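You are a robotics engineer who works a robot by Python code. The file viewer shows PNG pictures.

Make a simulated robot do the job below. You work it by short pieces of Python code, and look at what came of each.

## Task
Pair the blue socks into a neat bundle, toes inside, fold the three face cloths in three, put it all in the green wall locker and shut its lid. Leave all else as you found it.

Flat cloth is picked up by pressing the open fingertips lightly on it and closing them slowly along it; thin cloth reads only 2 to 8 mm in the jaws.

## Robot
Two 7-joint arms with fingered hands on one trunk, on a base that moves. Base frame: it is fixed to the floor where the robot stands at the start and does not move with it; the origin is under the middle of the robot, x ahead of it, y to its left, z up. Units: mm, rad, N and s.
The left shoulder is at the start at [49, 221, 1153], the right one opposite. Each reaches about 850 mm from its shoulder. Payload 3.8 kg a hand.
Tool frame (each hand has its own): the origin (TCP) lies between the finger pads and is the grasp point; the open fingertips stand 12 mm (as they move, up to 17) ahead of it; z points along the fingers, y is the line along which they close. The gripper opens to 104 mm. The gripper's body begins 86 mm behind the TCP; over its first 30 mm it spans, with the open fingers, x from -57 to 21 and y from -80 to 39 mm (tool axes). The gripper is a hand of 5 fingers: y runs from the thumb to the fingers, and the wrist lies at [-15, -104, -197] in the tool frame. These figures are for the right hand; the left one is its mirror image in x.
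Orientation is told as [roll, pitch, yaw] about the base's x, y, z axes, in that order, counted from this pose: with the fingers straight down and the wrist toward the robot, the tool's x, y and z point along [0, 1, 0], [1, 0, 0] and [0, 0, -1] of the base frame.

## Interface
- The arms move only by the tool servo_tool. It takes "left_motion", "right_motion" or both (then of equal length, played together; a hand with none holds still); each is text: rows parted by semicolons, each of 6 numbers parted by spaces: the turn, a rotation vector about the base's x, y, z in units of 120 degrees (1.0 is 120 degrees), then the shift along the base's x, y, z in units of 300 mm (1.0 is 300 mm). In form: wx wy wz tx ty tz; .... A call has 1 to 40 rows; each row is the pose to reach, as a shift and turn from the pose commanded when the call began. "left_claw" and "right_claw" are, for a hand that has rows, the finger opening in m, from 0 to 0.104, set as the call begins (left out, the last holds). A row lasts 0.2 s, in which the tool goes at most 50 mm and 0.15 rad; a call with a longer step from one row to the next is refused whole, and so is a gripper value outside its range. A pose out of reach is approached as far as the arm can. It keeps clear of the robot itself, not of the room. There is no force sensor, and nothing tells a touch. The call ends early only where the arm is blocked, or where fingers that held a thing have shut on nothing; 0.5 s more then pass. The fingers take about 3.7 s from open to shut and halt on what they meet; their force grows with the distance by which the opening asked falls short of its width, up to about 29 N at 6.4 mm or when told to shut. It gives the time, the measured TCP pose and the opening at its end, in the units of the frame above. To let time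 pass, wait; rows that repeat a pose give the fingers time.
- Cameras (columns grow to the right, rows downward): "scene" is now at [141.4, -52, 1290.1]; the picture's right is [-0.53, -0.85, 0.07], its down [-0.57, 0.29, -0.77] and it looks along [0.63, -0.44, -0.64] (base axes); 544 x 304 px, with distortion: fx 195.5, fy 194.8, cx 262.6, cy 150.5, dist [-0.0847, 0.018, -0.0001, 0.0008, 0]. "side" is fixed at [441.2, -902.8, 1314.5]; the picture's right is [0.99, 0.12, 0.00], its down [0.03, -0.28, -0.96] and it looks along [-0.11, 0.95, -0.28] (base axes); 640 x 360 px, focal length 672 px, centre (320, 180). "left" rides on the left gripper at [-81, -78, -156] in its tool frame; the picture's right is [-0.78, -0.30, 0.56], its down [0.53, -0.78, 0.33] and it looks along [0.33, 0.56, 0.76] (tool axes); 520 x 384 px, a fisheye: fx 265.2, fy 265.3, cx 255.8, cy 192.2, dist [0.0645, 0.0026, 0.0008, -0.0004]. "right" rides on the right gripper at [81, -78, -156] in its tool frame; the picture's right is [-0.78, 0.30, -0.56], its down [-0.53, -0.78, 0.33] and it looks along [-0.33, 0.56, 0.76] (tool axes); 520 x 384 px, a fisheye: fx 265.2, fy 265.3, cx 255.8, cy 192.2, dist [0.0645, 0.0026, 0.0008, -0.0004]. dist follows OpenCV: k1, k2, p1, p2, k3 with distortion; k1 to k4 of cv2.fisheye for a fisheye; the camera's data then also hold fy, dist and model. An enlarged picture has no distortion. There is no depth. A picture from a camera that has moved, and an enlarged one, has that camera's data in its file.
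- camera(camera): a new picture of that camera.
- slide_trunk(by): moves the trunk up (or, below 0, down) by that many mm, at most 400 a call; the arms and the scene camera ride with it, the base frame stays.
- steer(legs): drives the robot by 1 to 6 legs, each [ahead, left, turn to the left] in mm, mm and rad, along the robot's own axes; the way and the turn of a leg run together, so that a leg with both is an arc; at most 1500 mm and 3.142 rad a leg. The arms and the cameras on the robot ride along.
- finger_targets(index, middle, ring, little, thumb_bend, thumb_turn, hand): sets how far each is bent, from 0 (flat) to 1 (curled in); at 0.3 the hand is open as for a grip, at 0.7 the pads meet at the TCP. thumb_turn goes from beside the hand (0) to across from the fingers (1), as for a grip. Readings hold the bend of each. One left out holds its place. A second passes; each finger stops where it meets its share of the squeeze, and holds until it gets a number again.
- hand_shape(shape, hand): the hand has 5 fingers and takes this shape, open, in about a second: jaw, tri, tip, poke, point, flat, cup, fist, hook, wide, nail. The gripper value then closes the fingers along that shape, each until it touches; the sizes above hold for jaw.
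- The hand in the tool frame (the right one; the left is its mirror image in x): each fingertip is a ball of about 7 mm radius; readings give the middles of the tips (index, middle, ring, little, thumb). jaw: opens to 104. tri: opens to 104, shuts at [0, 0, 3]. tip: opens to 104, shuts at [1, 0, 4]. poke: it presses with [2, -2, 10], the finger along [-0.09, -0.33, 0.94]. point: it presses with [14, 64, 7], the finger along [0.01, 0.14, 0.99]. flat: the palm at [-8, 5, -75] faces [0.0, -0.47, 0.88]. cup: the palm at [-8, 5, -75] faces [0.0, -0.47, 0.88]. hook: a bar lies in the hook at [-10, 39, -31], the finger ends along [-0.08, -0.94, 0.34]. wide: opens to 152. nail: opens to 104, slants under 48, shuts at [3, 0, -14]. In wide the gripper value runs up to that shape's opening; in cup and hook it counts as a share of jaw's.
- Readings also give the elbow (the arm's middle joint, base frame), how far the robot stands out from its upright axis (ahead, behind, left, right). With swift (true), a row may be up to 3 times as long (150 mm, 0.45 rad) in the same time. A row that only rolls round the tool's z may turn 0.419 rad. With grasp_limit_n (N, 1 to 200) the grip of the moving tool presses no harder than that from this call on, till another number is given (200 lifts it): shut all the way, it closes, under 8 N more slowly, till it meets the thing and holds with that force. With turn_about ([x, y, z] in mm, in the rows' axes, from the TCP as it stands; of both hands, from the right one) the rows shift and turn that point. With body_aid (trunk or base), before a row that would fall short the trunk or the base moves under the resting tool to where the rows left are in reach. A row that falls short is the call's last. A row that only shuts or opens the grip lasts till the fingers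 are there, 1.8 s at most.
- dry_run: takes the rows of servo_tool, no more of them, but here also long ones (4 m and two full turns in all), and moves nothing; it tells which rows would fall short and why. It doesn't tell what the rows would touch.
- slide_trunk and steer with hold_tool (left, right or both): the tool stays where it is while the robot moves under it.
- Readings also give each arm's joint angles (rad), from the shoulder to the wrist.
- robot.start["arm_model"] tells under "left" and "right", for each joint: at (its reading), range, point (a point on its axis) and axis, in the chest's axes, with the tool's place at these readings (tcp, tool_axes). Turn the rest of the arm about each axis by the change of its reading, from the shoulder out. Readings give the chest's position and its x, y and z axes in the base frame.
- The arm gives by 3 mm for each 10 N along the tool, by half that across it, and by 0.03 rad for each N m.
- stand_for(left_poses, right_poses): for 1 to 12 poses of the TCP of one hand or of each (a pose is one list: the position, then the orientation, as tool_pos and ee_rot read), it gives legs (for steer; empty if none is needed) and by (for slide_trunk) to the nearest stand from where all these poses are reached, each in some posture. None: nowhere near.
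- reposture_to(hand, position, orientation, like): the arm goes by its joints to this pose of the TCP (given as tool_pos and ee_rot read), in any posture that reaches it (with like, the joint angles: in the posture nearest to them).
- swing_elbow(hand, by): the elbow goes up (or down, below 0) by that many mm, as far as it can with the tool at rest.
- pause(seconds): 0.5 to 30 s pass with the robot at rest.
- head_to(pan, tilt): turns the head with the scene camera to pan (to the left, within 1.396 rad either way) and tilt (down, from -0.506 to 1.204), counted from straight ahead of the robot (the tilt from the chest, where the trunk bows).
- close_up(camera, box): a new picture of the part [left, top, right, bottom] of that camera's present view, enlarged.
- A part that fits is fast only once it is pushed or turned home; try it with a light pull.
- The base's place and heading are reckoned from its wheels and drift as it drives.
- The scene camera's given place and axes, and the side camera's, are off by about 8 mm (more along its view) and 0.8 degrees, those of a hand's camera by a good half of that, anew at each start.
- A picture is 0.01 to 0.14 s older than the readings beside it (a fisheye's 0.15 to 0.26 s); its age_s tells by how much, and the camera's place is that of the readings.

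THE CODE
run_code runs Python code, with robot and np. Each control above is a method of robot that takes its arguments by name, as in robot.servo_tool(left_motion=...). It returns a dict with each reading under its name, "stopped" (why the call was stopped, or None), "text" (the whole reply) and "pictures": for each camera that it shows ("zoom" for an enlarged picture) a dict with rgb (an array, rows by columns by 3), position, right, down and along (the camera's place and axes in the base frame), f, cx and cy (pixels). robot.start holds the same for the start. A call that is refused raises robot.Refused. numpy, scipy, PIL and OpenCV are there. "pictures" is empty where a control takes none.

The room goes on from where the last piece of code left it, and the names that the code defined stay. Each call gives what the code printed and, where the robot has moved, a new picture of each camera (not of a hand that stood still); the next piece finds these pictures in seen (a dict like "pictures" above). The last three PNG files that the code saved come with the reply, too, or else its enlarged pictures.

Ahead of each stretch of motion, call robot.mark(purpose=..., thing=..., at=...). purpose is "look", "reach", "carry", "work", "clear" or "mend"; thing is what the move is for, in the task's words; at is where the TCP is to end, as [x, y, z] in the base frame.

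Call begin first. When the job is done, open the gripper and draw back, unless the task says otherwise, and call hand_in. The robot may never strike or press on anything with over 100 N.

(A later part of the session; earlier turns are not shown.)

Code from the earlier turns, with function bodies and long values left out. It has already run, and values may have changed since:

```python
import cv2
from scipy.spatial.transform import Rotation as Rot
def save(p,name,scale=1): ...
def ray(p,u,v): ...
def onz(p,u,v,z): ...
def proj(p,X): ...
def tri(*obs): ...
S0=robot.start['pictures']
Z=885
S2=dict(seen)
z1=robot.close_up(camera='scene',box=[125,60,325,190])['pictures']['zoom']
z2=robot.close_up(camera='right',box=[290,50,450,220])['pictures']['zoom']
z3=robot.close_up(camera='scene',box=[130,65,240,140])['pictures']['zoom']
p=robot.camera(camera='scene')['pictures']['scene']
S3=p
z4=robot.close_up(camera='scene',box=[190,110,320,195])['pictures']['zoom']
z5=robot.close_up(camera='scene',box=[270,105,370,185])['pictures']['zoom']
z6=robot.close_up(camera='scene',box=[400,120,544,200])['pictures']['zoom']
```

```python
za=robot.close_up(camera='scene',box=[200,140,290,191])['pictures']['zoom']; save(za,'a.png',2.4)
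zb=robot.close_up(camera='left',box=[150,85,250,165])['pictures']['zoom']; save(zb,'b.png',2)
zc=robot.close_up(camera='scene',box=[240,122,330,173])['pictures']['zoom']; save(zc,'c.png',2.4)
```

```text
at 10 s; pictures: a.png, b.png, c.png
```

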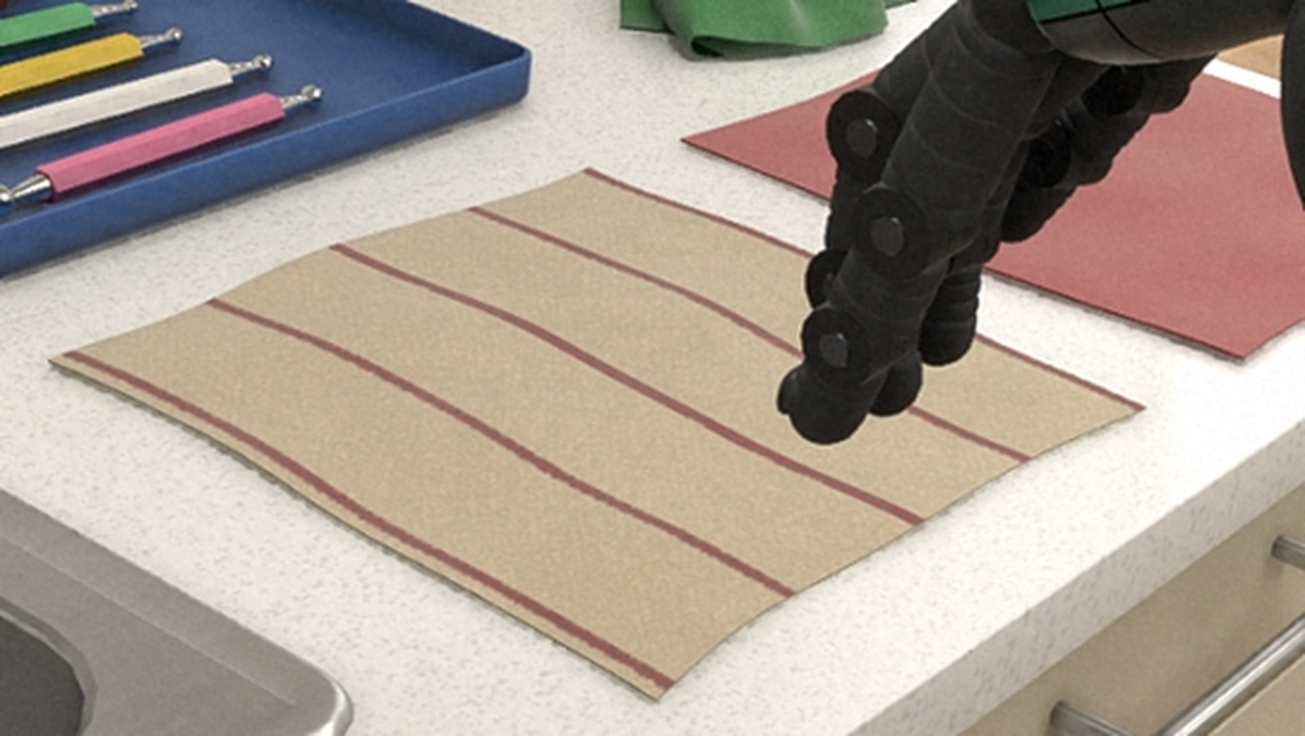

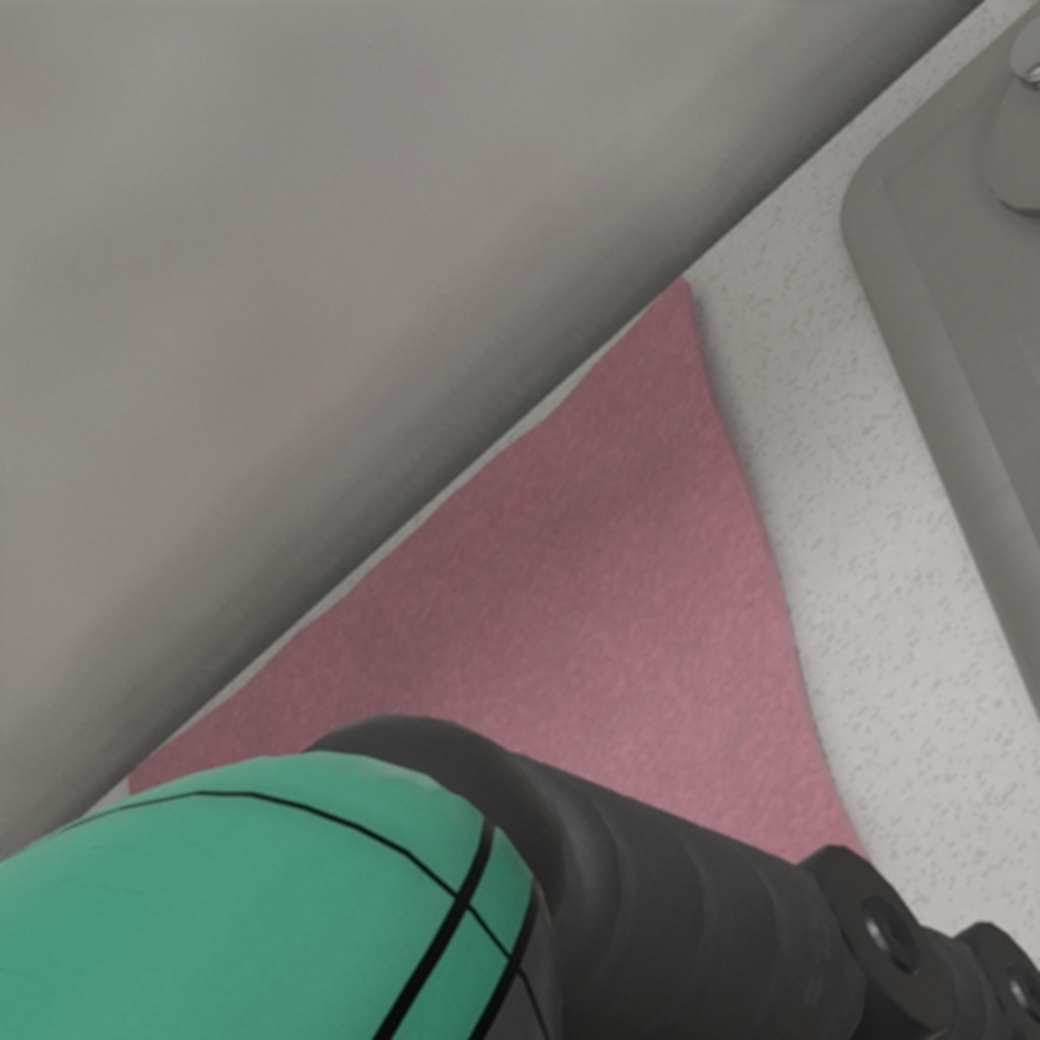

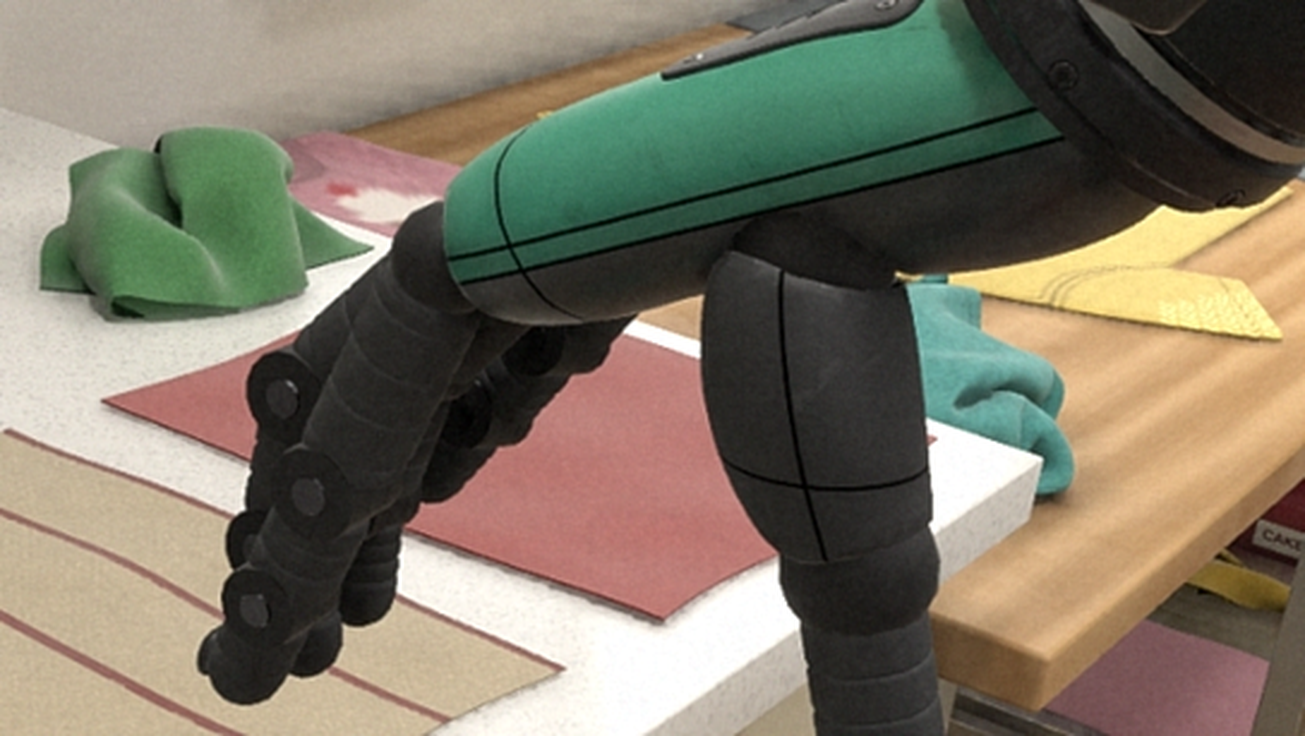

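```python
H=-1.70
FA=np.array([np.cos(H),np.sin(H),0]); FL=np.array([-np.sin(H),np.cos(H),0]); UP=np.array([0,0,1.])
def B(a,l,z): return a*FA+l*FL+z*UP
def RM(X): X=np.array(X,float); return np.stack([X@FA,X@FL,X[...,2]],-1)
def ortho(p,a0,a1,l0,l1,z,s=2.0,grid=50):
    # top view: up = +a, left = +l
    aa=np.arange(a1,a0,-1/s); ll=np.arange(l1,l0,-1/s)
    A,L=np.meshgrid(aa,ll,indexing='ij')
    X=A[...,None]*FA+L[...,None]*FL+z*UP
    uv=proj(p,X.reshape(-1,3)).reshape(A.shape+(2,)).astype(np.float32)
    behind=((X-p['position'])@p['along'])<1
    uv[behind]=-100
    im=cv2.remap(np.ascontiguousarray(p['rgb']),uv[...,0],uv[...,1],cv2.INTER_CUBIC)
    if grid:
        ov=im.copy()
        for a in range(int(np.ceil(a0/grid))*grid,int(a1)+1,grid):
            y=int(round((a1-a)*s)); cv2.line(ov,(0,y),(im.shape[1],y),(255,255,0),1)
        for l in range(int(np.ceil(l0/grid))*grid,int(l1)+1,grid):
            x=int(round((l1-l)*s)); cv2.line(ov,(x,0),(x,im.shape[0]),(255,255,0),1)
        im=cv2.addWeighted(ov,0.35,im,0.65,0)
        for a in range(int(np.ceil(a0/grid))*grid,int(a1)+1,grid):
            cv2.putText(im,str(a),(2,int((a1-a)*s)-2),cv2.FONT_HERSHEY_SIMPLEX,0.45,(255,0,0),1,cv2.LINE_AA)
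        for l in range(int(np.ceil(l0/grid))*grid,int(l1)+1,grid):
            cv2.putText(im,str(l),(int((l1-l)*s)+2,im.shape[0]-4),cv2.FONT_HERSHEY_SIMPLEX,0.45,(255,0,0),1,cv2.LINE_AA)
    return im
save(ortho(z1,400,1200,-100,700,885,1.3),'a.png')
save(ortho(S2['left'],400,1200,-100,700,885,1.3),'b.png')
save(ortho(S0['right'],400,1200,-100,700,885,1.3),'c.png')
d=robot.dry_run(left_motion='0 0 0 1.5 -0.4 -0.8')
print(d)
```

```text
{'stopped': None, 'text': 'every row is in reach\nleft fingertips at the last pose, as now bent (base frame): [[283.0, -651.0, 914.0], [300.0, -654.0, 913.0], [317.0, -657.0, 917.0], [332.0, -656.0, 936.0], [304.0, -536.0, 915.0]]', 'every row is in reach': '', 'left fingertips at the last pose, as now bent (base frame)': [[283.0, -651.0, 914.0], [300.0, -654.0, 913.0], [317.0, -657.0, 917.0], [332.0, -656.0, 936.0], [304.0, -536.0, 915.0]], 'pictures': {}}
at 10 s; pictures: scene, side, a.png, b.png, c.png
```

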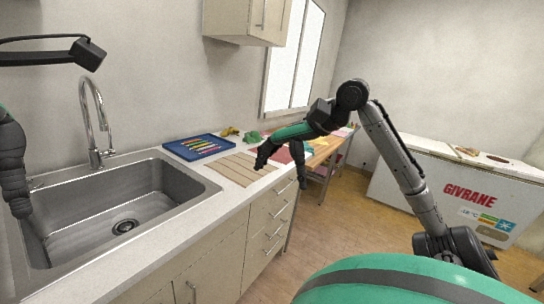

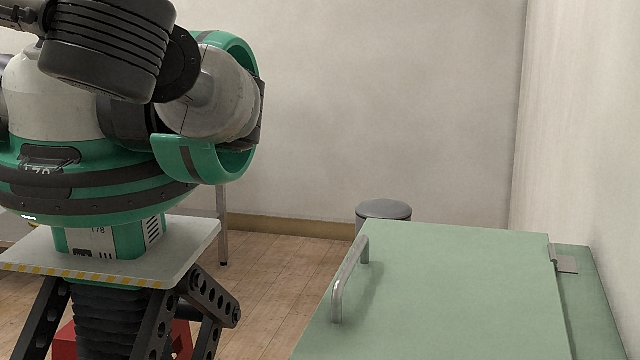

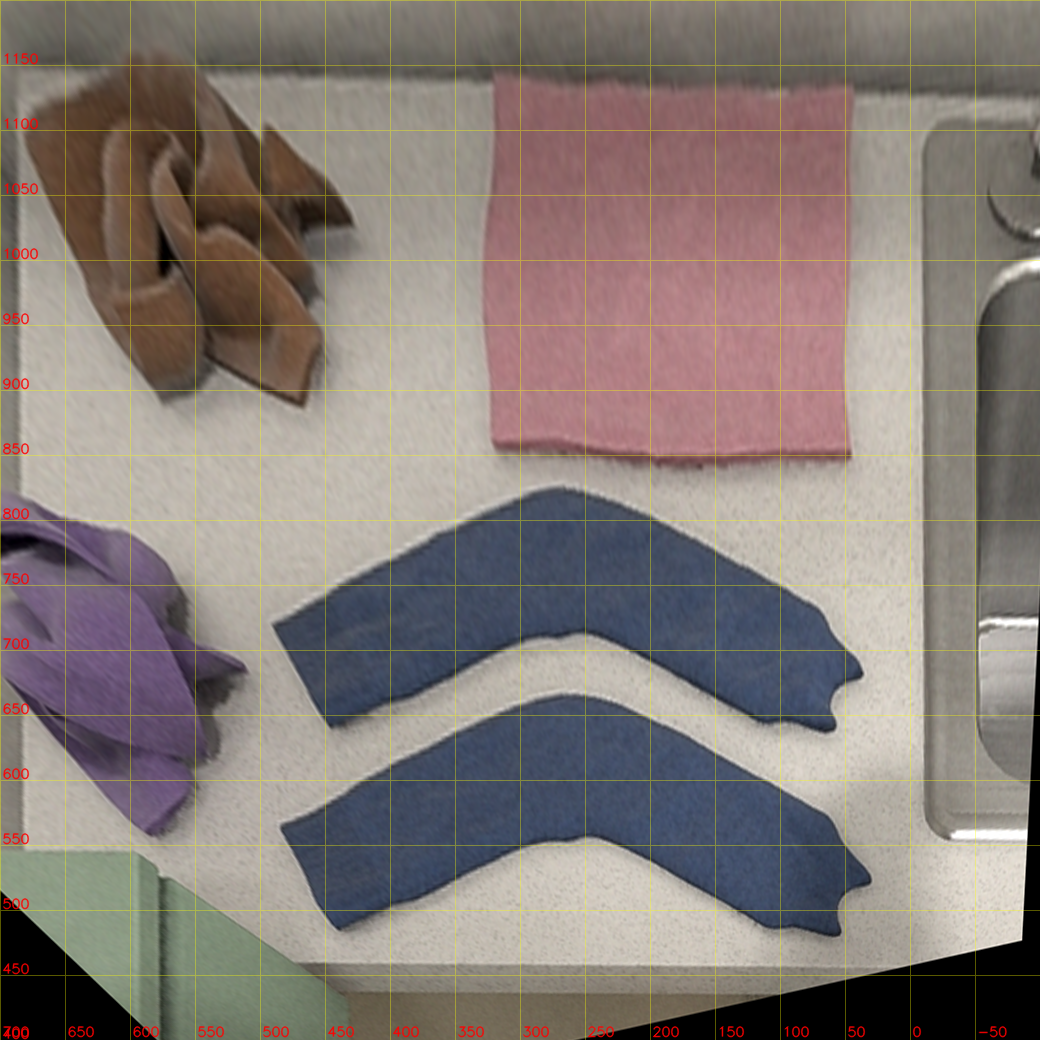

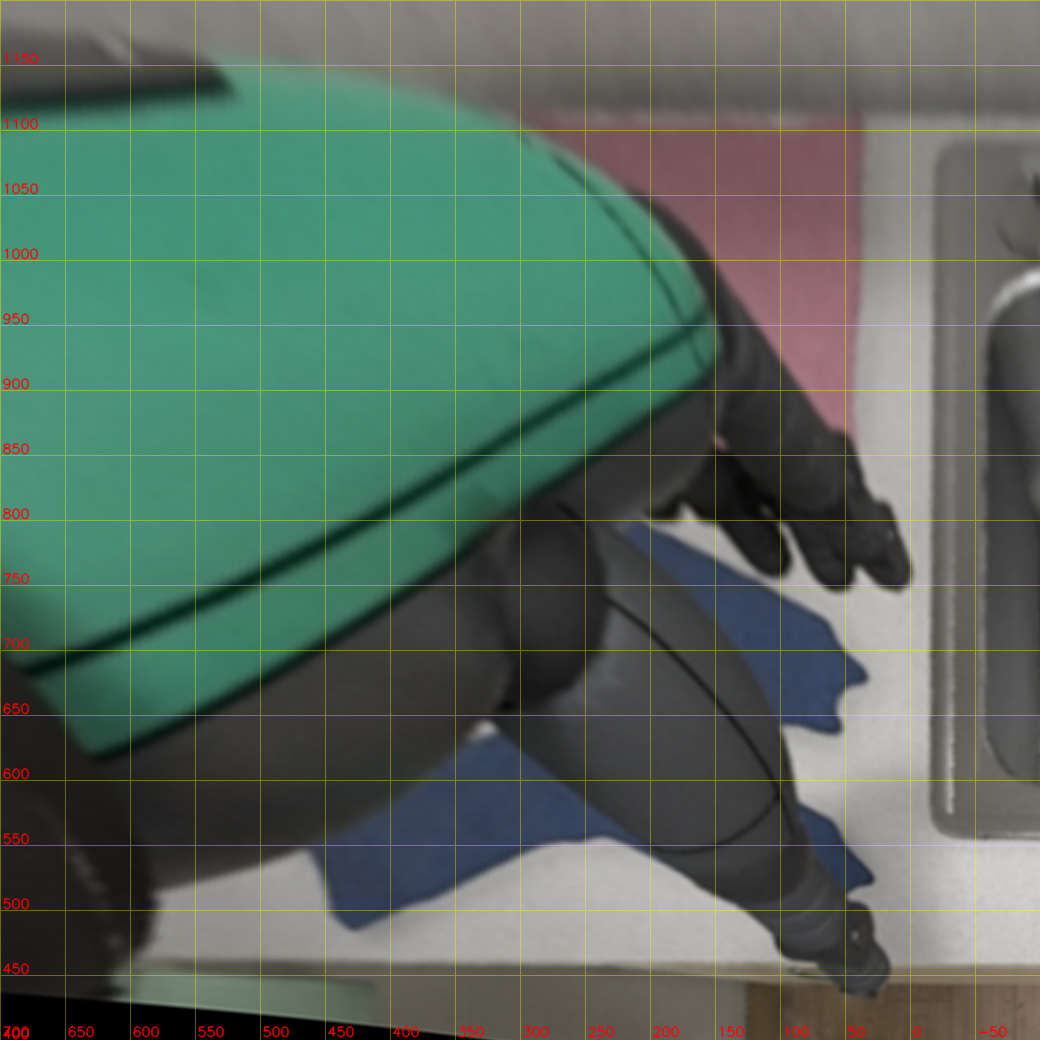

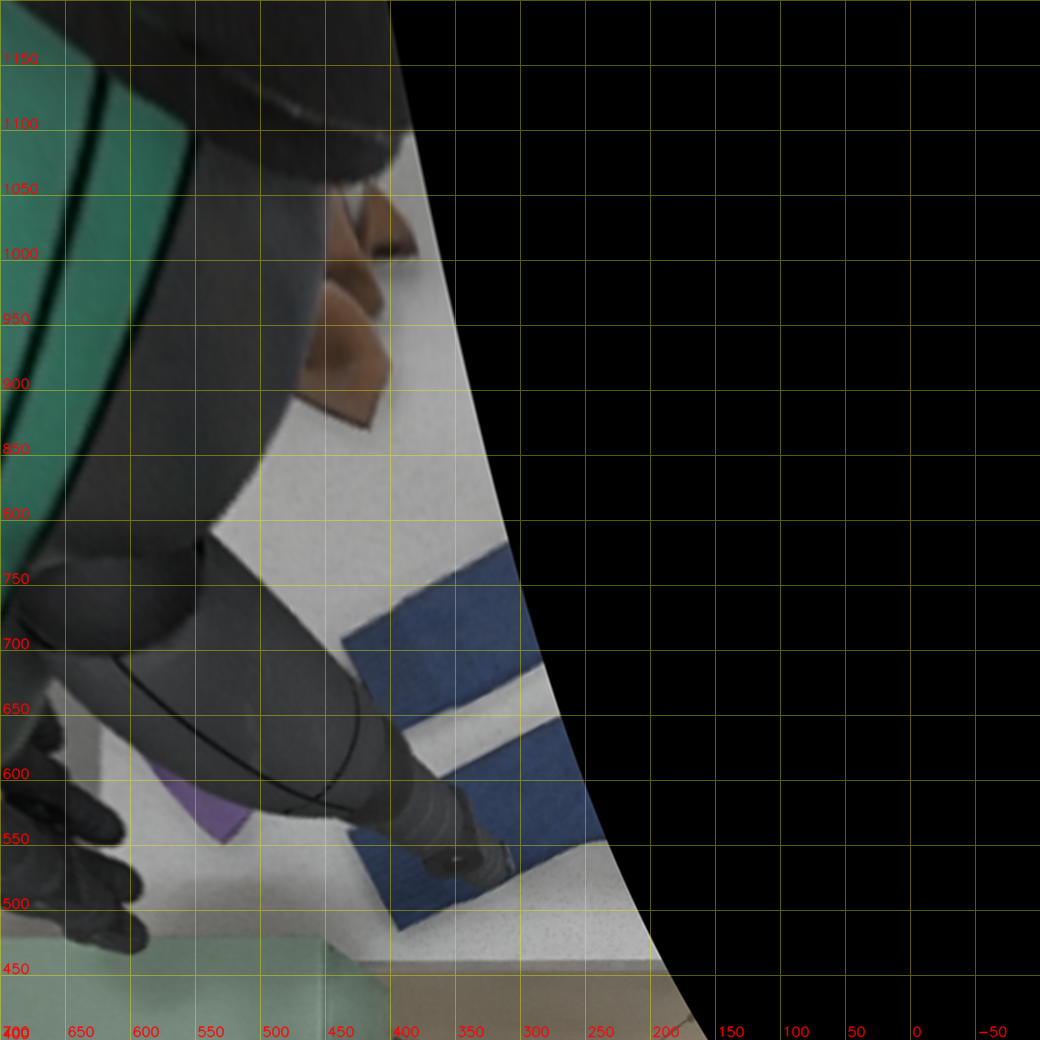

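```python
s,l_,r_=S2['scene'],S2['left'],S2['right']
print('drain',tri((s,378,157),(l_,376,122),(r_,184,78),(S3,314/2.5,566/2.5)), tri((l_,376,122),(r_,184,78)))
def oc(p,a,l,z=885): 
    u,v=proj(p,B(a,l,z))[0]; return (p,u,v)
for n,o1,o2 in [('toe2a',(682,37),(679,33)),('toe2b',(637,61),(635,57)),('toe1a',(522,30),(522,28)),('cuff1',(485,441),(485,429)),('pinkfr',(1134,44),(1117,36))]:
    X,res=tri(oc(z1,*o1),oc(l_,*o2)); print(n,RM(X).round(),res)
for z in (980,990,1000,1010): print('lid corner',RM(onz(z1,143/2,380/2,z)).round(), 'handle top',RM(onz(s,62,178,z+33)).round())
# base outline from hand cams
for u,v in [(355,380),(400,355),(450,343),(478,345),(490,375)]: print('base L',RM(onz(l_,u,v,250)).round(),RM(onz(l_,u,v,120)).round())
for u,v in [(0,235),(30,260),(45,290),(55,295),(35,325),(0,350)]: print('base R',RM(onz(r_,u,v,250)).round(),RM(onz(r_,u,v,120)).round())
print('door handle',[ (RM(X).round(),e) for X,e in [tri((s,374,240),(l_,440,257),(r_,100,157))]])
print('floor edge',RM(onz(s,250,262,0)).round(),RM(onz(s,250,262,100)).round(), RM(onz(r_,105,221,100)).round())
for z in (1400,1450,1500): print('wall cab',RM(onz(S3,506/2.5,89/2.5,z)).round(),RM(onz(S3,618/2.5,87/2.5,z)).round())
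```

```text
drain (array([-384.1, -768. ,  727.3]), [1.5, 14.5, 6.5, 21.4]) (array([-390.6, -750.7,  739.2]), [3.2, 3.2])
toe2a [681.  36. 884.] [2.0, 2.0]
toe2b [637.  60. 883.] [1.8, 1.8]
toe1a [523.  30. 883.] [0.7, 0.7]
cuff1 [488. 444. 878.] [3.2, 3.2]
pinkfr [1127.   41.  884.] [4.9, 4.9]
lid corner [453. 460. 980.] handle top [ 279.  488. 1013.]
lid corner [443. 445. 990.] handle top [ 275.  471. 1023.]
lid corner [ 433.  431. 1000.] handle top [ 270.  454. 1033.]
lid corner [ 423.  417. 1010.] handle top [ 265.  437. 1043.]
base L [209. 187. 250.] [184. 231. 120.]
base L [237.  -5. 250.] [215.  15. 120.]
base L [ 200. -182.  250.] [ 174. -183.  120.]
base L [ 148. -265.  250.] [ 115. -277.  120.]
base L [  32. -261.  250.] [ -15. -272.  120.]
base R [218. -10. 250.] [218.  38. 120.]
base R [ 204. -147.  250.] [ 202. -117.  120.]
base R [ 144. -242.  250.] [ 135. -224.  120.]
base R [ 147. -280.  250.] [ 137. -267.  120.]
base R [  25. -265.  250.] [   0. -251.  120.]
base R [-108. -196.  250.] [-150. -173.  120.]
door handle [(array([ 468., -240.,  684.]), [8.5, 11.9, 12.4])]
floor edge [520. 240.   0.] [491. 223. 100.] [ 499. -292.  100.]
wall cab [ 591. -452. 1400.] [ 444. -459. 1400.]
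wall cab [ 887. -684. 1450.] [ 647. -696. 1450.]
wall cab [1183. -915. 1500.] [ 849. -932. 1500.]
at 10 s; pictures: none, as the robot has not moved
```

```python
R0=np.array([[0,1,0],[1,0,0],[0,0,-1.]]).T
def Rof(e): return Rot.from_euler('xyz',e).as_matrix()@R0
def RT(yaw=0,pitch=0,roll=0):  # degrees, in the room frame
    return Rof([np.radians(roll),np.radians(pitch),H+np.radians(yaw)])
def ypr(R):
    e=Rot.from_matrix(R@R0.T).as_euler('xyz'); y=(e[2]-H+np.pi)%(2*np.pi)-np.pi
    return np.degrees([y,e[1],e[0]]).round(1)
cmd={}; last={}
def sync(r,hands=('left','right')):
    last.update(r)
    for h in hands: cmd[h]=(np.array(r[h+'_tool_pos'],float),Rof(r[h+'_ee_rot']))
def show(r,hands=('left','right'),tips=False):
    last.update(r)
    print('t',r['time'],'stopped',r['stopped'])
    for h in hands:
        p=np.array(r[h+'_tool_pos'])
        print(' ',h,RM(p).round(1),'ypr',ypr(Rof(r[h+'_ee_rot'])),'err',RM(p-cmd[h][0]).round(1),'w',r[h+'_width'],'elbow',RM(r[h+'_elbow']).round(),'q',np.round(r[h+'_joint angles'],2))
        if tips: print('    tips',r[h+'_fingertips'],r[h+'_bend'])
robot.mark(purpose='reach',thing='blue socks',at=B(690,440,960).tolist())
r=robot.slide_trunk(by=100)
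r=robot.steer(legs=[[140,100,0]])
r=robot.head_to(pan=0.25,tilt=0.75)
sync(r); show(r); print(r['text'][-420:])
```

```text
t 15.3 stopped None
  left [ 630.9    4.9 1256.3] ypr [ 0.   0.  -0.1] err [0. 0. 0.] w 103.6 elbow [ 456.  290. 1279.] q [ 1.63 -0.   -1.    1.43  0.81 -1.93  1.1 ]
  right [ 434.4 -365.9 1216.6] ypr [-0.6  0.2 -0.1] err [0. 0. 0.] w 103.6 elbow [ 153. -391. 1138.] q [-0.13  1.06  1.11  2.17  1.4  -1.95  0.14]
, -58.5, 2.5]]
right_joint angles: [-0.126, 1.059, 1.107, 2.168, 1.395, -1.946, 0.138]
right_elbow: [-407.9, -101.0, 1137.9]
trunk travel left (down, up): [-331.0, 126.0]
robot x, y, heading: [78.4, -151.7, -1.704]
stands out: [560.0, 360.0, 320.0, 550.0]
chest position: [80.5, -134.9, 1259.8]
chest axes: [[-0.136, -0.9898, -0.0432], [0.9907, -0.1361, 0.0002], [-0.0061, -0.0428, 0.9991]]
head pan, tilt: [0.25, 0.749]
at 15 s; pictures: scene, right, left, side
```

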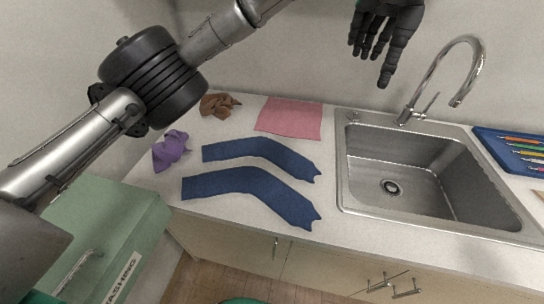

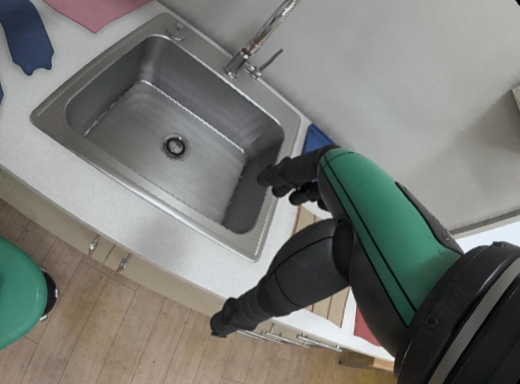

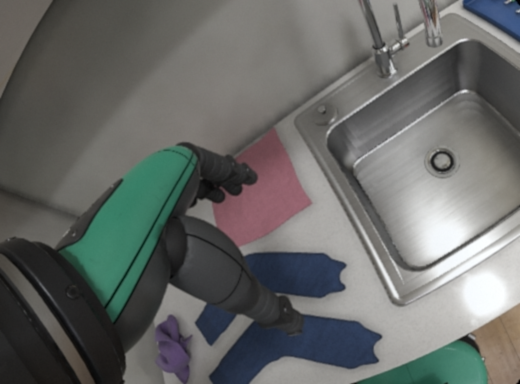

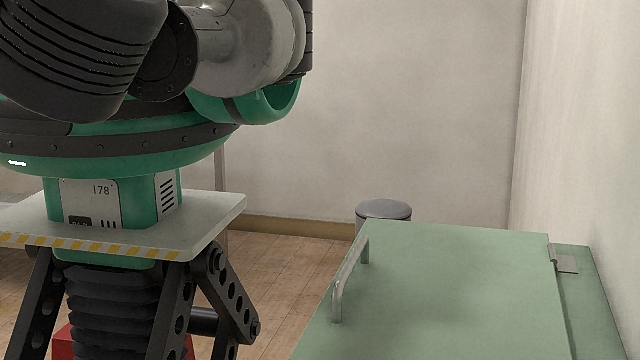

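```python
S4=dict(seen); Z=884
z1=robot.close_up(camera='scene',box=[150,90,350,240])['pictures']['zoom']
z2=robot.close_up(camera='left',box=[170,210,410,384])['pictures']['zoom']
save(ortho(z1,430,900,-30,570,Z,1.8),'a.png'); save(ortho(z2,430,900,-30,570,Z,1.8),'b.png')
AM=robot.start['arm_model']
def FK(h,q,chest=None):
    m=AM[h]; Rm=np.eye(3); t=np.zeros(3); pts=[]
    for i in range(7):
        ax=np.array(m['axis'][i]);ax=ax/np.linalg.norm(ax); p=np.array(m['point'][i])
        pts.append(Rm@p+t)
        Ri=Rot.from_rotvec(ax*(q[i]-m['at'][i])).as_matrix()
        t=Rm@(p-Ri@p)+t; Rm=Rm@Ri
    tcp=Rm@np.array(m['tcp'])+t; Rt=Rm@np.array(m['tool_axes']).T
    if chest is None: chest=(np.array(last['chest position']),np.array(last['chest axes']).T)
    c,C=chest
    return C@tcp+c, C@Rt, np.array(pts)@C.T+c
for h in('left','right'):
    p,R,pts=FK(h,last[h+'_joint angles']); print(p.round(1),last[h+'_tool_pos'],ypr(R),pts[3].round(),last[h+'_elbow'])
```

```text
[ -76.2 -626.3 1256.1] [-76.4, -626.3, 1256.3] [ 0.   0.1 -0.1] [ 229. -490. 1279.] [228.9, -490.0, 1279.0]
[-418.8 -383.4 1216.9] [-418.8, -383.6, 1216.6] [-0.6  0.2 -0.1] [-408. -101. 1138.] [-407.9, -101.0, 1137.9]
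at 15 s; pictures: a.png, b.png
```

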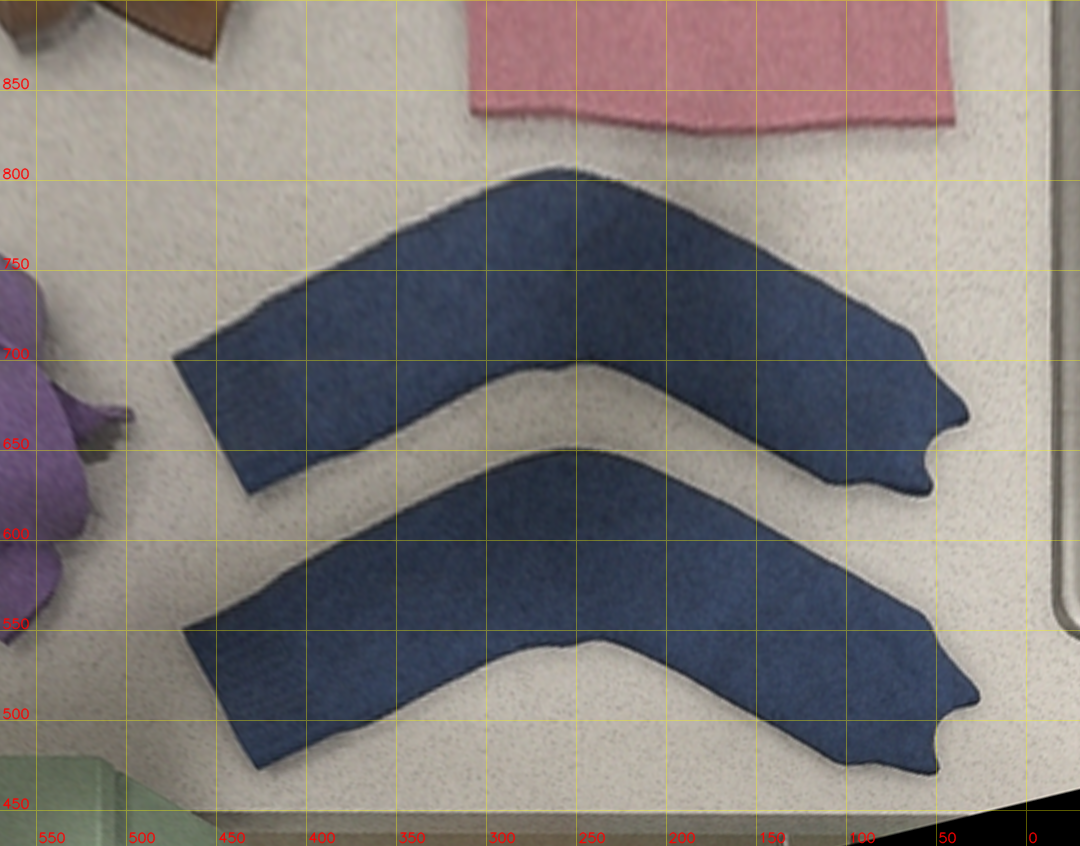

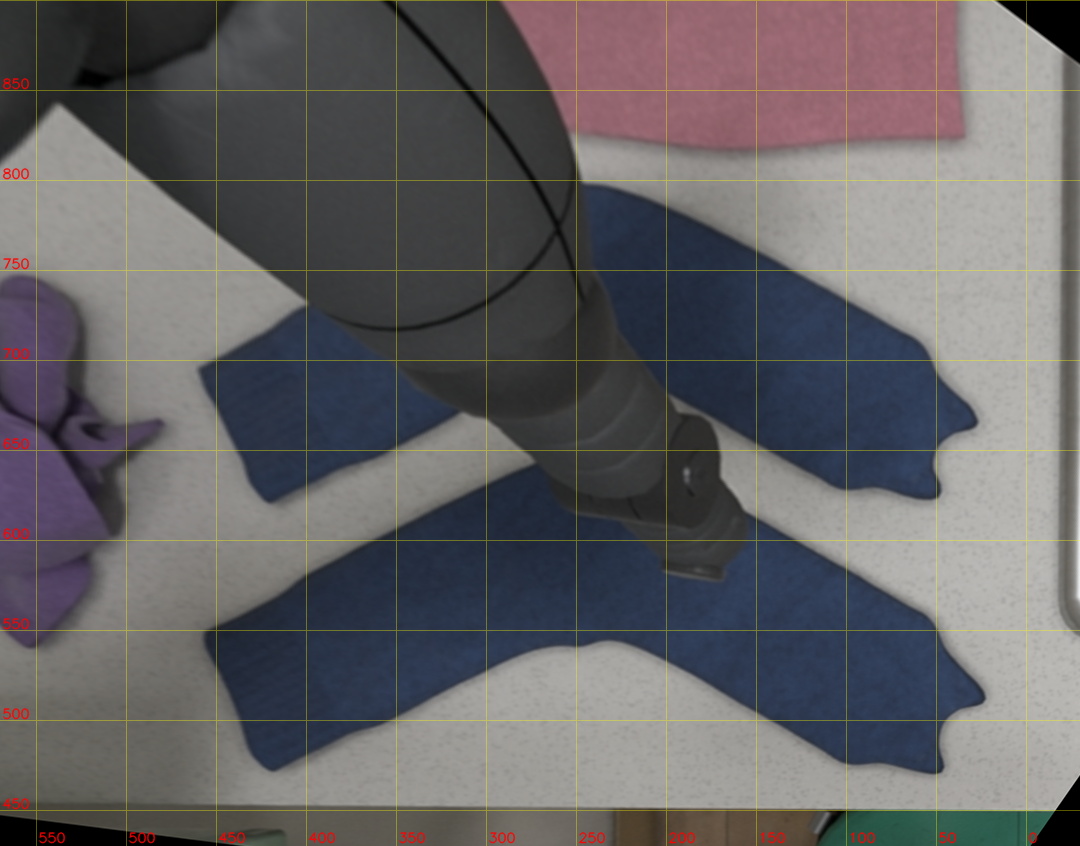

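```python
def rows_from(h,poses):
    p0,R0_=cmd[h]; out=[]
    for p,R in poses:
        w=Rot.from_matrix(R@R0_.T).as_rotvec()/np.radians(120); t=(p-p0)/300
        out.append(' '.join('%.5f'%x for x in list(w)+list(t)))
    return '; '.join(out)
def interp(A,Bb,s):
    rv=Rot.from_matrix(Bb[1]@A[1].T).as_rotvec()
    return (A[0]+(Bb[0]-A[0])*s, Rot.from_rotvec(rv*s).as_matrix()@A[1])
def plan(ways,step=45,astep=0.13):
    # ways: {hand:[(pos,R),...]} equal counts; step may be a list per segment
    hs=list(ways); n=len(ways[hs[0]]); cur={h:cmd[h] for h in hs}; out={h:[] for h in hs}
    for i in range(n):
        st=step[i] if isinstance(step,(list,tuple)) else step
        k=1
        for h in hs:
            d=np.linalg.norm(ways[h][i][0]-cur[h][0]); an=Rot.from_matrix(ways[h][i][1]@cur[h][1].T).magnitude()
            k=max(k,int(np.ceil(d/st-1e-6)),int(np.ceil(an/astep-1e-6)))
        for h in hs:
            out[h]+=[interp(cur[h],ways[h][i],(j+1)/k) for j in range(k)]; cur[h]=ways[h][i]
    return out
def play(P,claw=None,dry=False,quiet=False,tips=False,**kw):
    args={h+'_motion':rows_from(h,P[h]) for h in P}
    if dry:
        d=robot.dry_run(**args); print(len(list(P.values())[0]),'rows:',d['text'].split('\nleft fingertips')[0].split('\nright fingertips')[0]); return d
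    if claw is not None:
        for h in P:
            c=claw.get(h) if isinstance(claw,dict) else claw
            if c is not None: args[h+'_claw']=c/1000
    r=robot.servo_tool(**args,**kw)
    for h in P: cmd[h]=P[h][-1]
    last.update(r)
    if not quiet or r['stopped']: show(r,list(P),tips)
    if r['stopped']: print(r['text'][:600])
    return r
def go(step=45,claw=None,dry=False,quiet=False,tips=False,hold=0,astep=0.13,kw={},**ways):
    P=plan(ways,step,astep)
    for h in P: P[h]+=[P[h][-1]]*hold
    return play(P,claw,dry,quiet,tips,**kw)
def W(a,l,z,yaw=0,pitch=0,roll=0): return (B(a,l,z),RT(yaw,pitch,roll))
wl=[W(660,300,1120,15),W(668,420,960,26)]
wr=[W(600,-60,1120,-15),W(668,78,960,-27)]
go(left=wl,right=wr,dry=True)
robot.mark(purpose='reach',thing='far blue sock, cuff and toe',at=wl[-1][0].tolist())
r=go(left=wl,right=wr,claw=60,tips=True)
```

```text
14 rows: right hand would fall short: row 12, 13, 14 (row 12: joint 1, 2 at its end (1 is at the shoulder); short by 30.0 mm and 0.035 rad; another posture of the arm reaches the last pose; with body_aid the robot looks for a place from which the rows are in reach)
t 18.9 stopped None
  left [ 664.8  371.5 1024.2] ypr [21.3  0.1  0.1] err [ -3.2 -48.5  64.2] w 59.2 elbow [ 316.  565. 1211.] q [ 1.25  1.1  -1.25  1.94  0.81 -1.39  1.23]
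    tips [[-7.0, 37.0, 3.8], [10.0, 36.9, 4.1], [27.2, 38.0, 0.0], [42.1, 39.6, -11.6], [0.8, -38.0, 3.0]] [0.47, 0.47, 0.47, 0.47, 0.48, 1.0]
  right [ 631.8    4.4 1044.9] ypr [-20.6   0.1   0.2] err [-36.2 -73.6  84.9] w 59.6 elbow [ 406. -264. 1340.] q [-1.16  2.56  1.13  1.96  1.12 -1.34  1.81]
    tips [[6.1, 36.8, 4.1], [-11.4, 36.7, 4.1], [-26.4, 38.4, 0.3], [-42.0, 40.9, -12.4], [-0.4, -37.3, 3.6]] [0.47, 0.47, 0.47, 0.47, 0.47, 1.0]
at 19 s; pictures: scene, right, left, side
```

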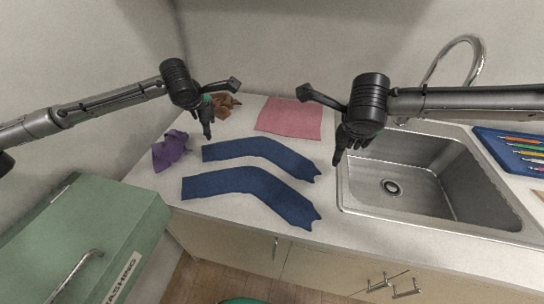

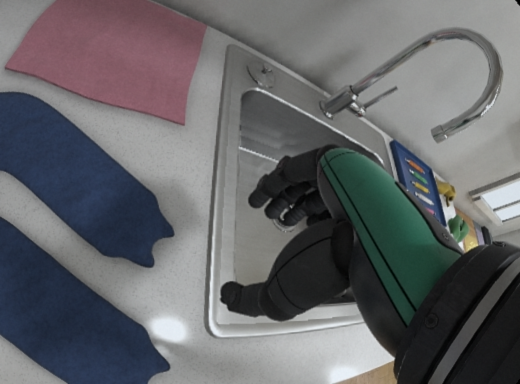

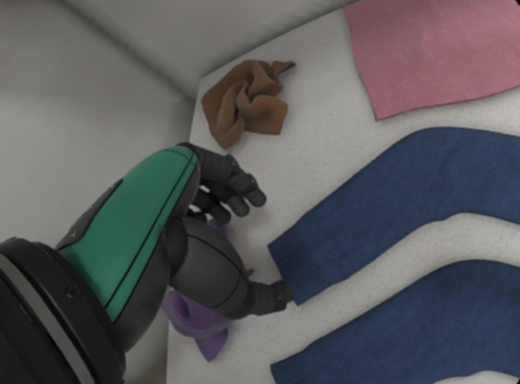

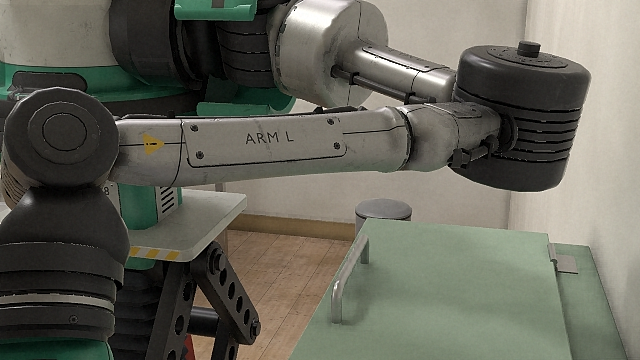

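```python
sync(r); S5=dict(seen)
from scipy.optimize import least_squares
def IK(h,pose,q0,elbow_z=None,chest=None,wq=0.02):
    rng=np.array(AM[h]['range']); q0=np.clip(q0,rng[:,0]+0.02,rng[:,1]-0.02)
    def f(q):
        p,R,pts=FK(h,q,chest)
        e=[*(p-pose[0]),*(200*Rot.from_matrix(R@pose[1].T).as_rotvec()),*(wq*(q-q0))]
        if elbow_z is not None: e.append(0.05*(pts[3][2]-elbow_z))
        return np.array(e)
    s=least_squares(f,q0,bounds=(rng[:,0]+0.01,rng[:,1]-0.01))
    return s.x,np.linalg.norm(s.fun[:6]),RM(FK(h,s.x,chest)[2][3])
rs=np.random.RandomState(0); rng=np.array(AM['right']['range'])
tp=W(668,78,990,-27)
for ez in (1100,1160,1220):
    sols=[]
    for i in range(25):
        q,e,el=IK('right',tp,rs.uniform(rng[:,0],rng[:,1]),ez)
        if e<1 and not any(np.abs(q-s).max()<0.1 for s in sols): sols.append(q); print(ez,q.round(2),el.round())
```

```text
1100 [ 1.01  0.22 -1.07  1.6  -2.85  1.83 -1.74] [ 409. -164. 1104.]
1100 [ 0.99  0.21 -1.05  1.6   0.26 -1.83  1.38] [ 406. -161. 1100.]
1100 [ 0.49 -0.39 -0.37  1.6   2.47  1.69 -2.45] [ 303.   -4. 1030.]
1100 [ 0.49 -0.39 -0.37  1.6  -0.68 -1.69  0.69] [ 303.   -4. 1030.]
1160 [ 0.49 -0.39 -0.37  1.6   2.47  1.69 -2.45] [ 303.   -4. 1031.]
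1160 [ 1.24  0.31 -1.34  1.6  -2.57  1.74 -1.54] [ 431. -186. 1160.]
1160 [ 1.24  0.31 -1.34  1.6   0.57 -1.74  1.6 ] [ 431. -186. 1160.]
1160 [ 0.49 -0.39 -0.37  1.6  -0.67 -1.69  0.69] [ 303.   -4. 1031.]
1160 [ 0.66 -0.09 -0.63  1.6   2.85  1.83 -2.18] [ 349.  -81. 1036.]
1220 [ 0.49 -0.39 -0.37  1.6   2.47  1.69 -2.45] [ 303.   -4. 1031.]
1220 [ 1.49  0.33 -1.62  1.6   0.81 -1.6   1.76] [ 445. -191. 1220.]
1220 [ 1.49  0.33 -1.62  1.6  -2.33  1.6  -1.38] [ 445. -192. 1220.]
1220 [ 0.49 -0.39 -0.37  1.6  -0.67 -1.69  0.69] [ 303.   -4. 1031.]
at 19 s; pictures: none, as the robot has not moved
```

```python
qa=np.array(last['right_joint angles'])
tp=W(660,70,1010,-22)
qb,e,el=IK('right',tp,np.array([1.35,0.33,-1.45,1.6,0.7,-1.7,1.68]),1200); print(qb.round(2),e,el)
for s in np.linspace(0,1,11):
    p,R,pts=FK('right',qa+(qb-qa)*s); print(round(s,1),RM(p).round(),ypr(R),RM(pts[3]).round(),RM(pts[5]).round())
```

```text
[ 1.4   0.39 -1.47  1.7   0.73 -1.66  1.62] 3.933227685330568e-07 [ 436.00138405 -210.71840025 1199.99994513]
0.0 [ 632.    4. 1045.] [-20.6   0.1   0.2] [ 406. -264. 1340.] [ 529.   26. 1243.]
0.1 [ 673. -166. 1094.] [-37.7  -9.3  -2.6] [ 350. -319. 1372.] [ 563.  -88. 1272.]
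0.2 [ 656. -314. 1125.] [-54.6 -13.   -0.9] [ 286. -364. 1373.] [ 562. -202. 1294.]
0.3 [ 609. -415. 1114.] [-68.7 -10.2   2. ] [ 230. -396. 1343.] [ 538. -295. 1289.]
0.4 [ 568. -455. 1063.] [-77.4  -2.7   3.6] [ 195. -414. 1291.] [ 516. -350. 1254.]
0.5 [ 557. -432.  996.] [-79.7   6.7   3.9] [ 191. -414. 1228.] [ 514. -358. 1203.]
0.6 [ 577. -356.  942.] [-75.4  15.3   4.2] [ 218. -399. 1171.] [ 536. -316. 1158.]
0.7 [ 613. -246.  921.] [-65.1  20.4   5.5] [ 269. -368. 1135.] [ 570. -233. 1140.]
0.8 [ 644. -125.  934.] [-50.8  19.7   7.1] [ 332. -324. 1127.] [ 593. -124. 1152.]
0.9 [659. -14. 968.] [-35.8  12.5   6. ] [ 392. -270. 1151.] [ 589.   -8. 1181.]
1.0 [ 660.   70. 1010.] [-22.  -0.  -0.] [ 436. -211. 1200.] [ 558.   95. 1207.]
at 19 s; pictures: none, as the robot has not moved
```

```python
def eul(R): return Rot.from_matrix(R@R0.T).as_euler('xyz').tolist()
robot.mark(purpose='mend',thing='right arm posture, on the way to the sock toe',at=tp[0].tolist())
done=False
for tp in [W(660,70,1010,-22),W(620,-60,1030,-15),W(580,-160,1050,-10)]:
    qb,e,el=IK('right',tp,np.array([1.35,0.33,-1.45,1.6,0.7,-1.7,1.68]),1190)
    try:
        r=robot.reposture_to(hand='right',position=tp[0].tolist(),orientation=eul(tp[1]),like=qb.tolist()); done=True
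        sync(r); show(r); print(qb.round(2)); break
    except robot.Refused as ex: print('refused',ex)
```

```text
t 24.7 stopped None
  left [ 664.8  371.8 1024.3] ypr [21.3  0.1  0.1] err [0. 0. 0.] w 59.2 elbow [ 316.  565. 1210.] q [ 1.24  1.1  -1.24  1.94  0.81 -1.39  1.23]
  right [ 659.9   70.8 1010. ] ypr [-21.8   0.1   0. ] err [0. 0. 0.] w 59.6 elbow [ 431. -207. 1177.] q [ 1.3   0.38 -1.36  1.7   0.64 -1.71  1.56]
[ 1.35  0.39 -1.42  1.7   0.69 -1.68  1.6 ]
at 25 s; pictures: scene, right, side
```

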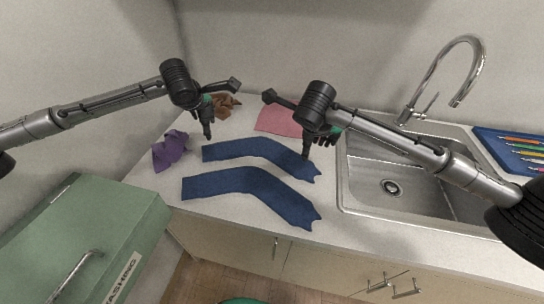

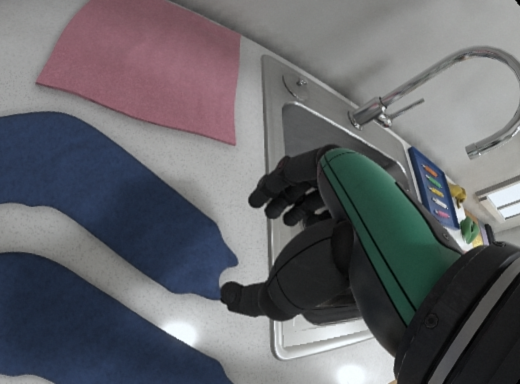

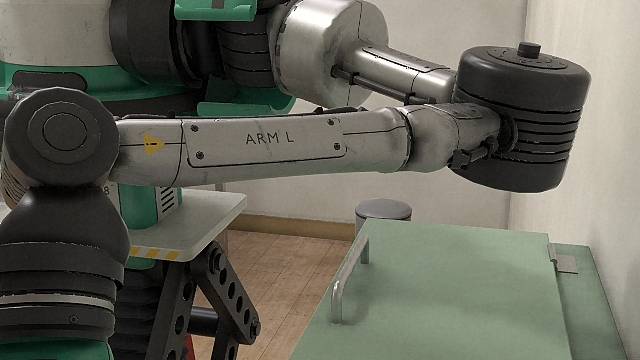

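```python
S6=dict(seen)
zl=robot.close_up(camera='left',box=[240,100,520,384])['pictures']['zoom']
zr=robot.close_up(camera='right',box=[0,80,280,384])['pictures']['zoom']
save(ortho(zl,500,900,150,520,Z,2.5),'a.png'); save(ortho(zr,500,900,-30,340,Z,2.5),'b.png'); save(ortho(S5['right'],500,900,-30,340,Z,2.5),'c.png')
def emu(h,q,poses,chest=None):
    q=np.array(q,float); out=[]
    for ps in poses:
        for it in range(6):
            p,R,pts=FK(h,q,chest); e=np.r_[ps[0]-p,200*Rot.from_matrix(ps[1]@R.T).as_rotvec()]
            J=np.zeros((6,7))
            for i in range(7):
                dq=q.copy(); dq[i]+=1e-4; p2,R2,_=FK(h,dq,chest); J[:,i]=np.r_[p2-p,200*Rot.from_matrix(R2@R.T).as_rotvec()]/1e-4
            q=q+J.T@np.linalg.solve(J@J.T+25*np.eye(6),e)
        out.append((q.copy(),RM(FK(h,q,chest)[2][3])))
    return out
def predict(step=20,**ways):
    P=plan(ways,step)
    for h in P:
        o=emu(h,last[h+'_joint angles'],P[h]); E=np.array([x[1] for x in o]); Q=np.array([x[0] for x in o])
        print(h,'end q',Q[-1].round(2),'elbow',E[-1].round(),'min z',E[:,2].min().round(),'l range',E[:,1].min().round(),E[:,1].max().round(),'max q2',Q[:,1].max().round(2),'q6',Q[:,5].min().round(2),'q4',Q[:,3].max().round(2))
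predict(left=[W(668,418,895,26)],right=[W(668,78,895,-27)])
predict(left=[W(668,418,895,26),W(668,418,960,26),W(515,413,960,26),W(515,413,900,26)],right=[W(668,78,895,-27),W(668,78,960,-27),W(515,73,960,-27),W(515,73,900,-27)])
```

```text
left end q [ 1.04  1.1  -1.35  1.76  0.61 -1.12  1.36] elbow [ 304.  564. 1178.] min z 1178.0 l range 564.0 567.0 max q2 1.12 q6 -1.35 q4 1.93
right end q [ 1.15  0.29 -1.48  1.48  0.49 -1.55  1.69] elbow [ 421. -180. 1133.] min z 1133.0 l range -204.0 -180.0 max q2 0.37 q6 -1.69 q4 1.67
left end q [ 0.92  1.48 -1.45  2.32  0.42 -1.17  1.65] elbow [ 212.  606. 1226.] min z 1178.0 l range 564.0 610.0 max q2 1.57 q6 -1.35 q4 2.42
right end q [ 1.05  0.43 -1.58  2.03  0.42 -1.86  1.97] elbow [ 396. -221. 1111.] min z 1111.0 l range -222.0 -180.0 max q2 0.44 q6 -1.98 q4 2.11
at 25 s; pictures: a.png, b.png, c.png
```

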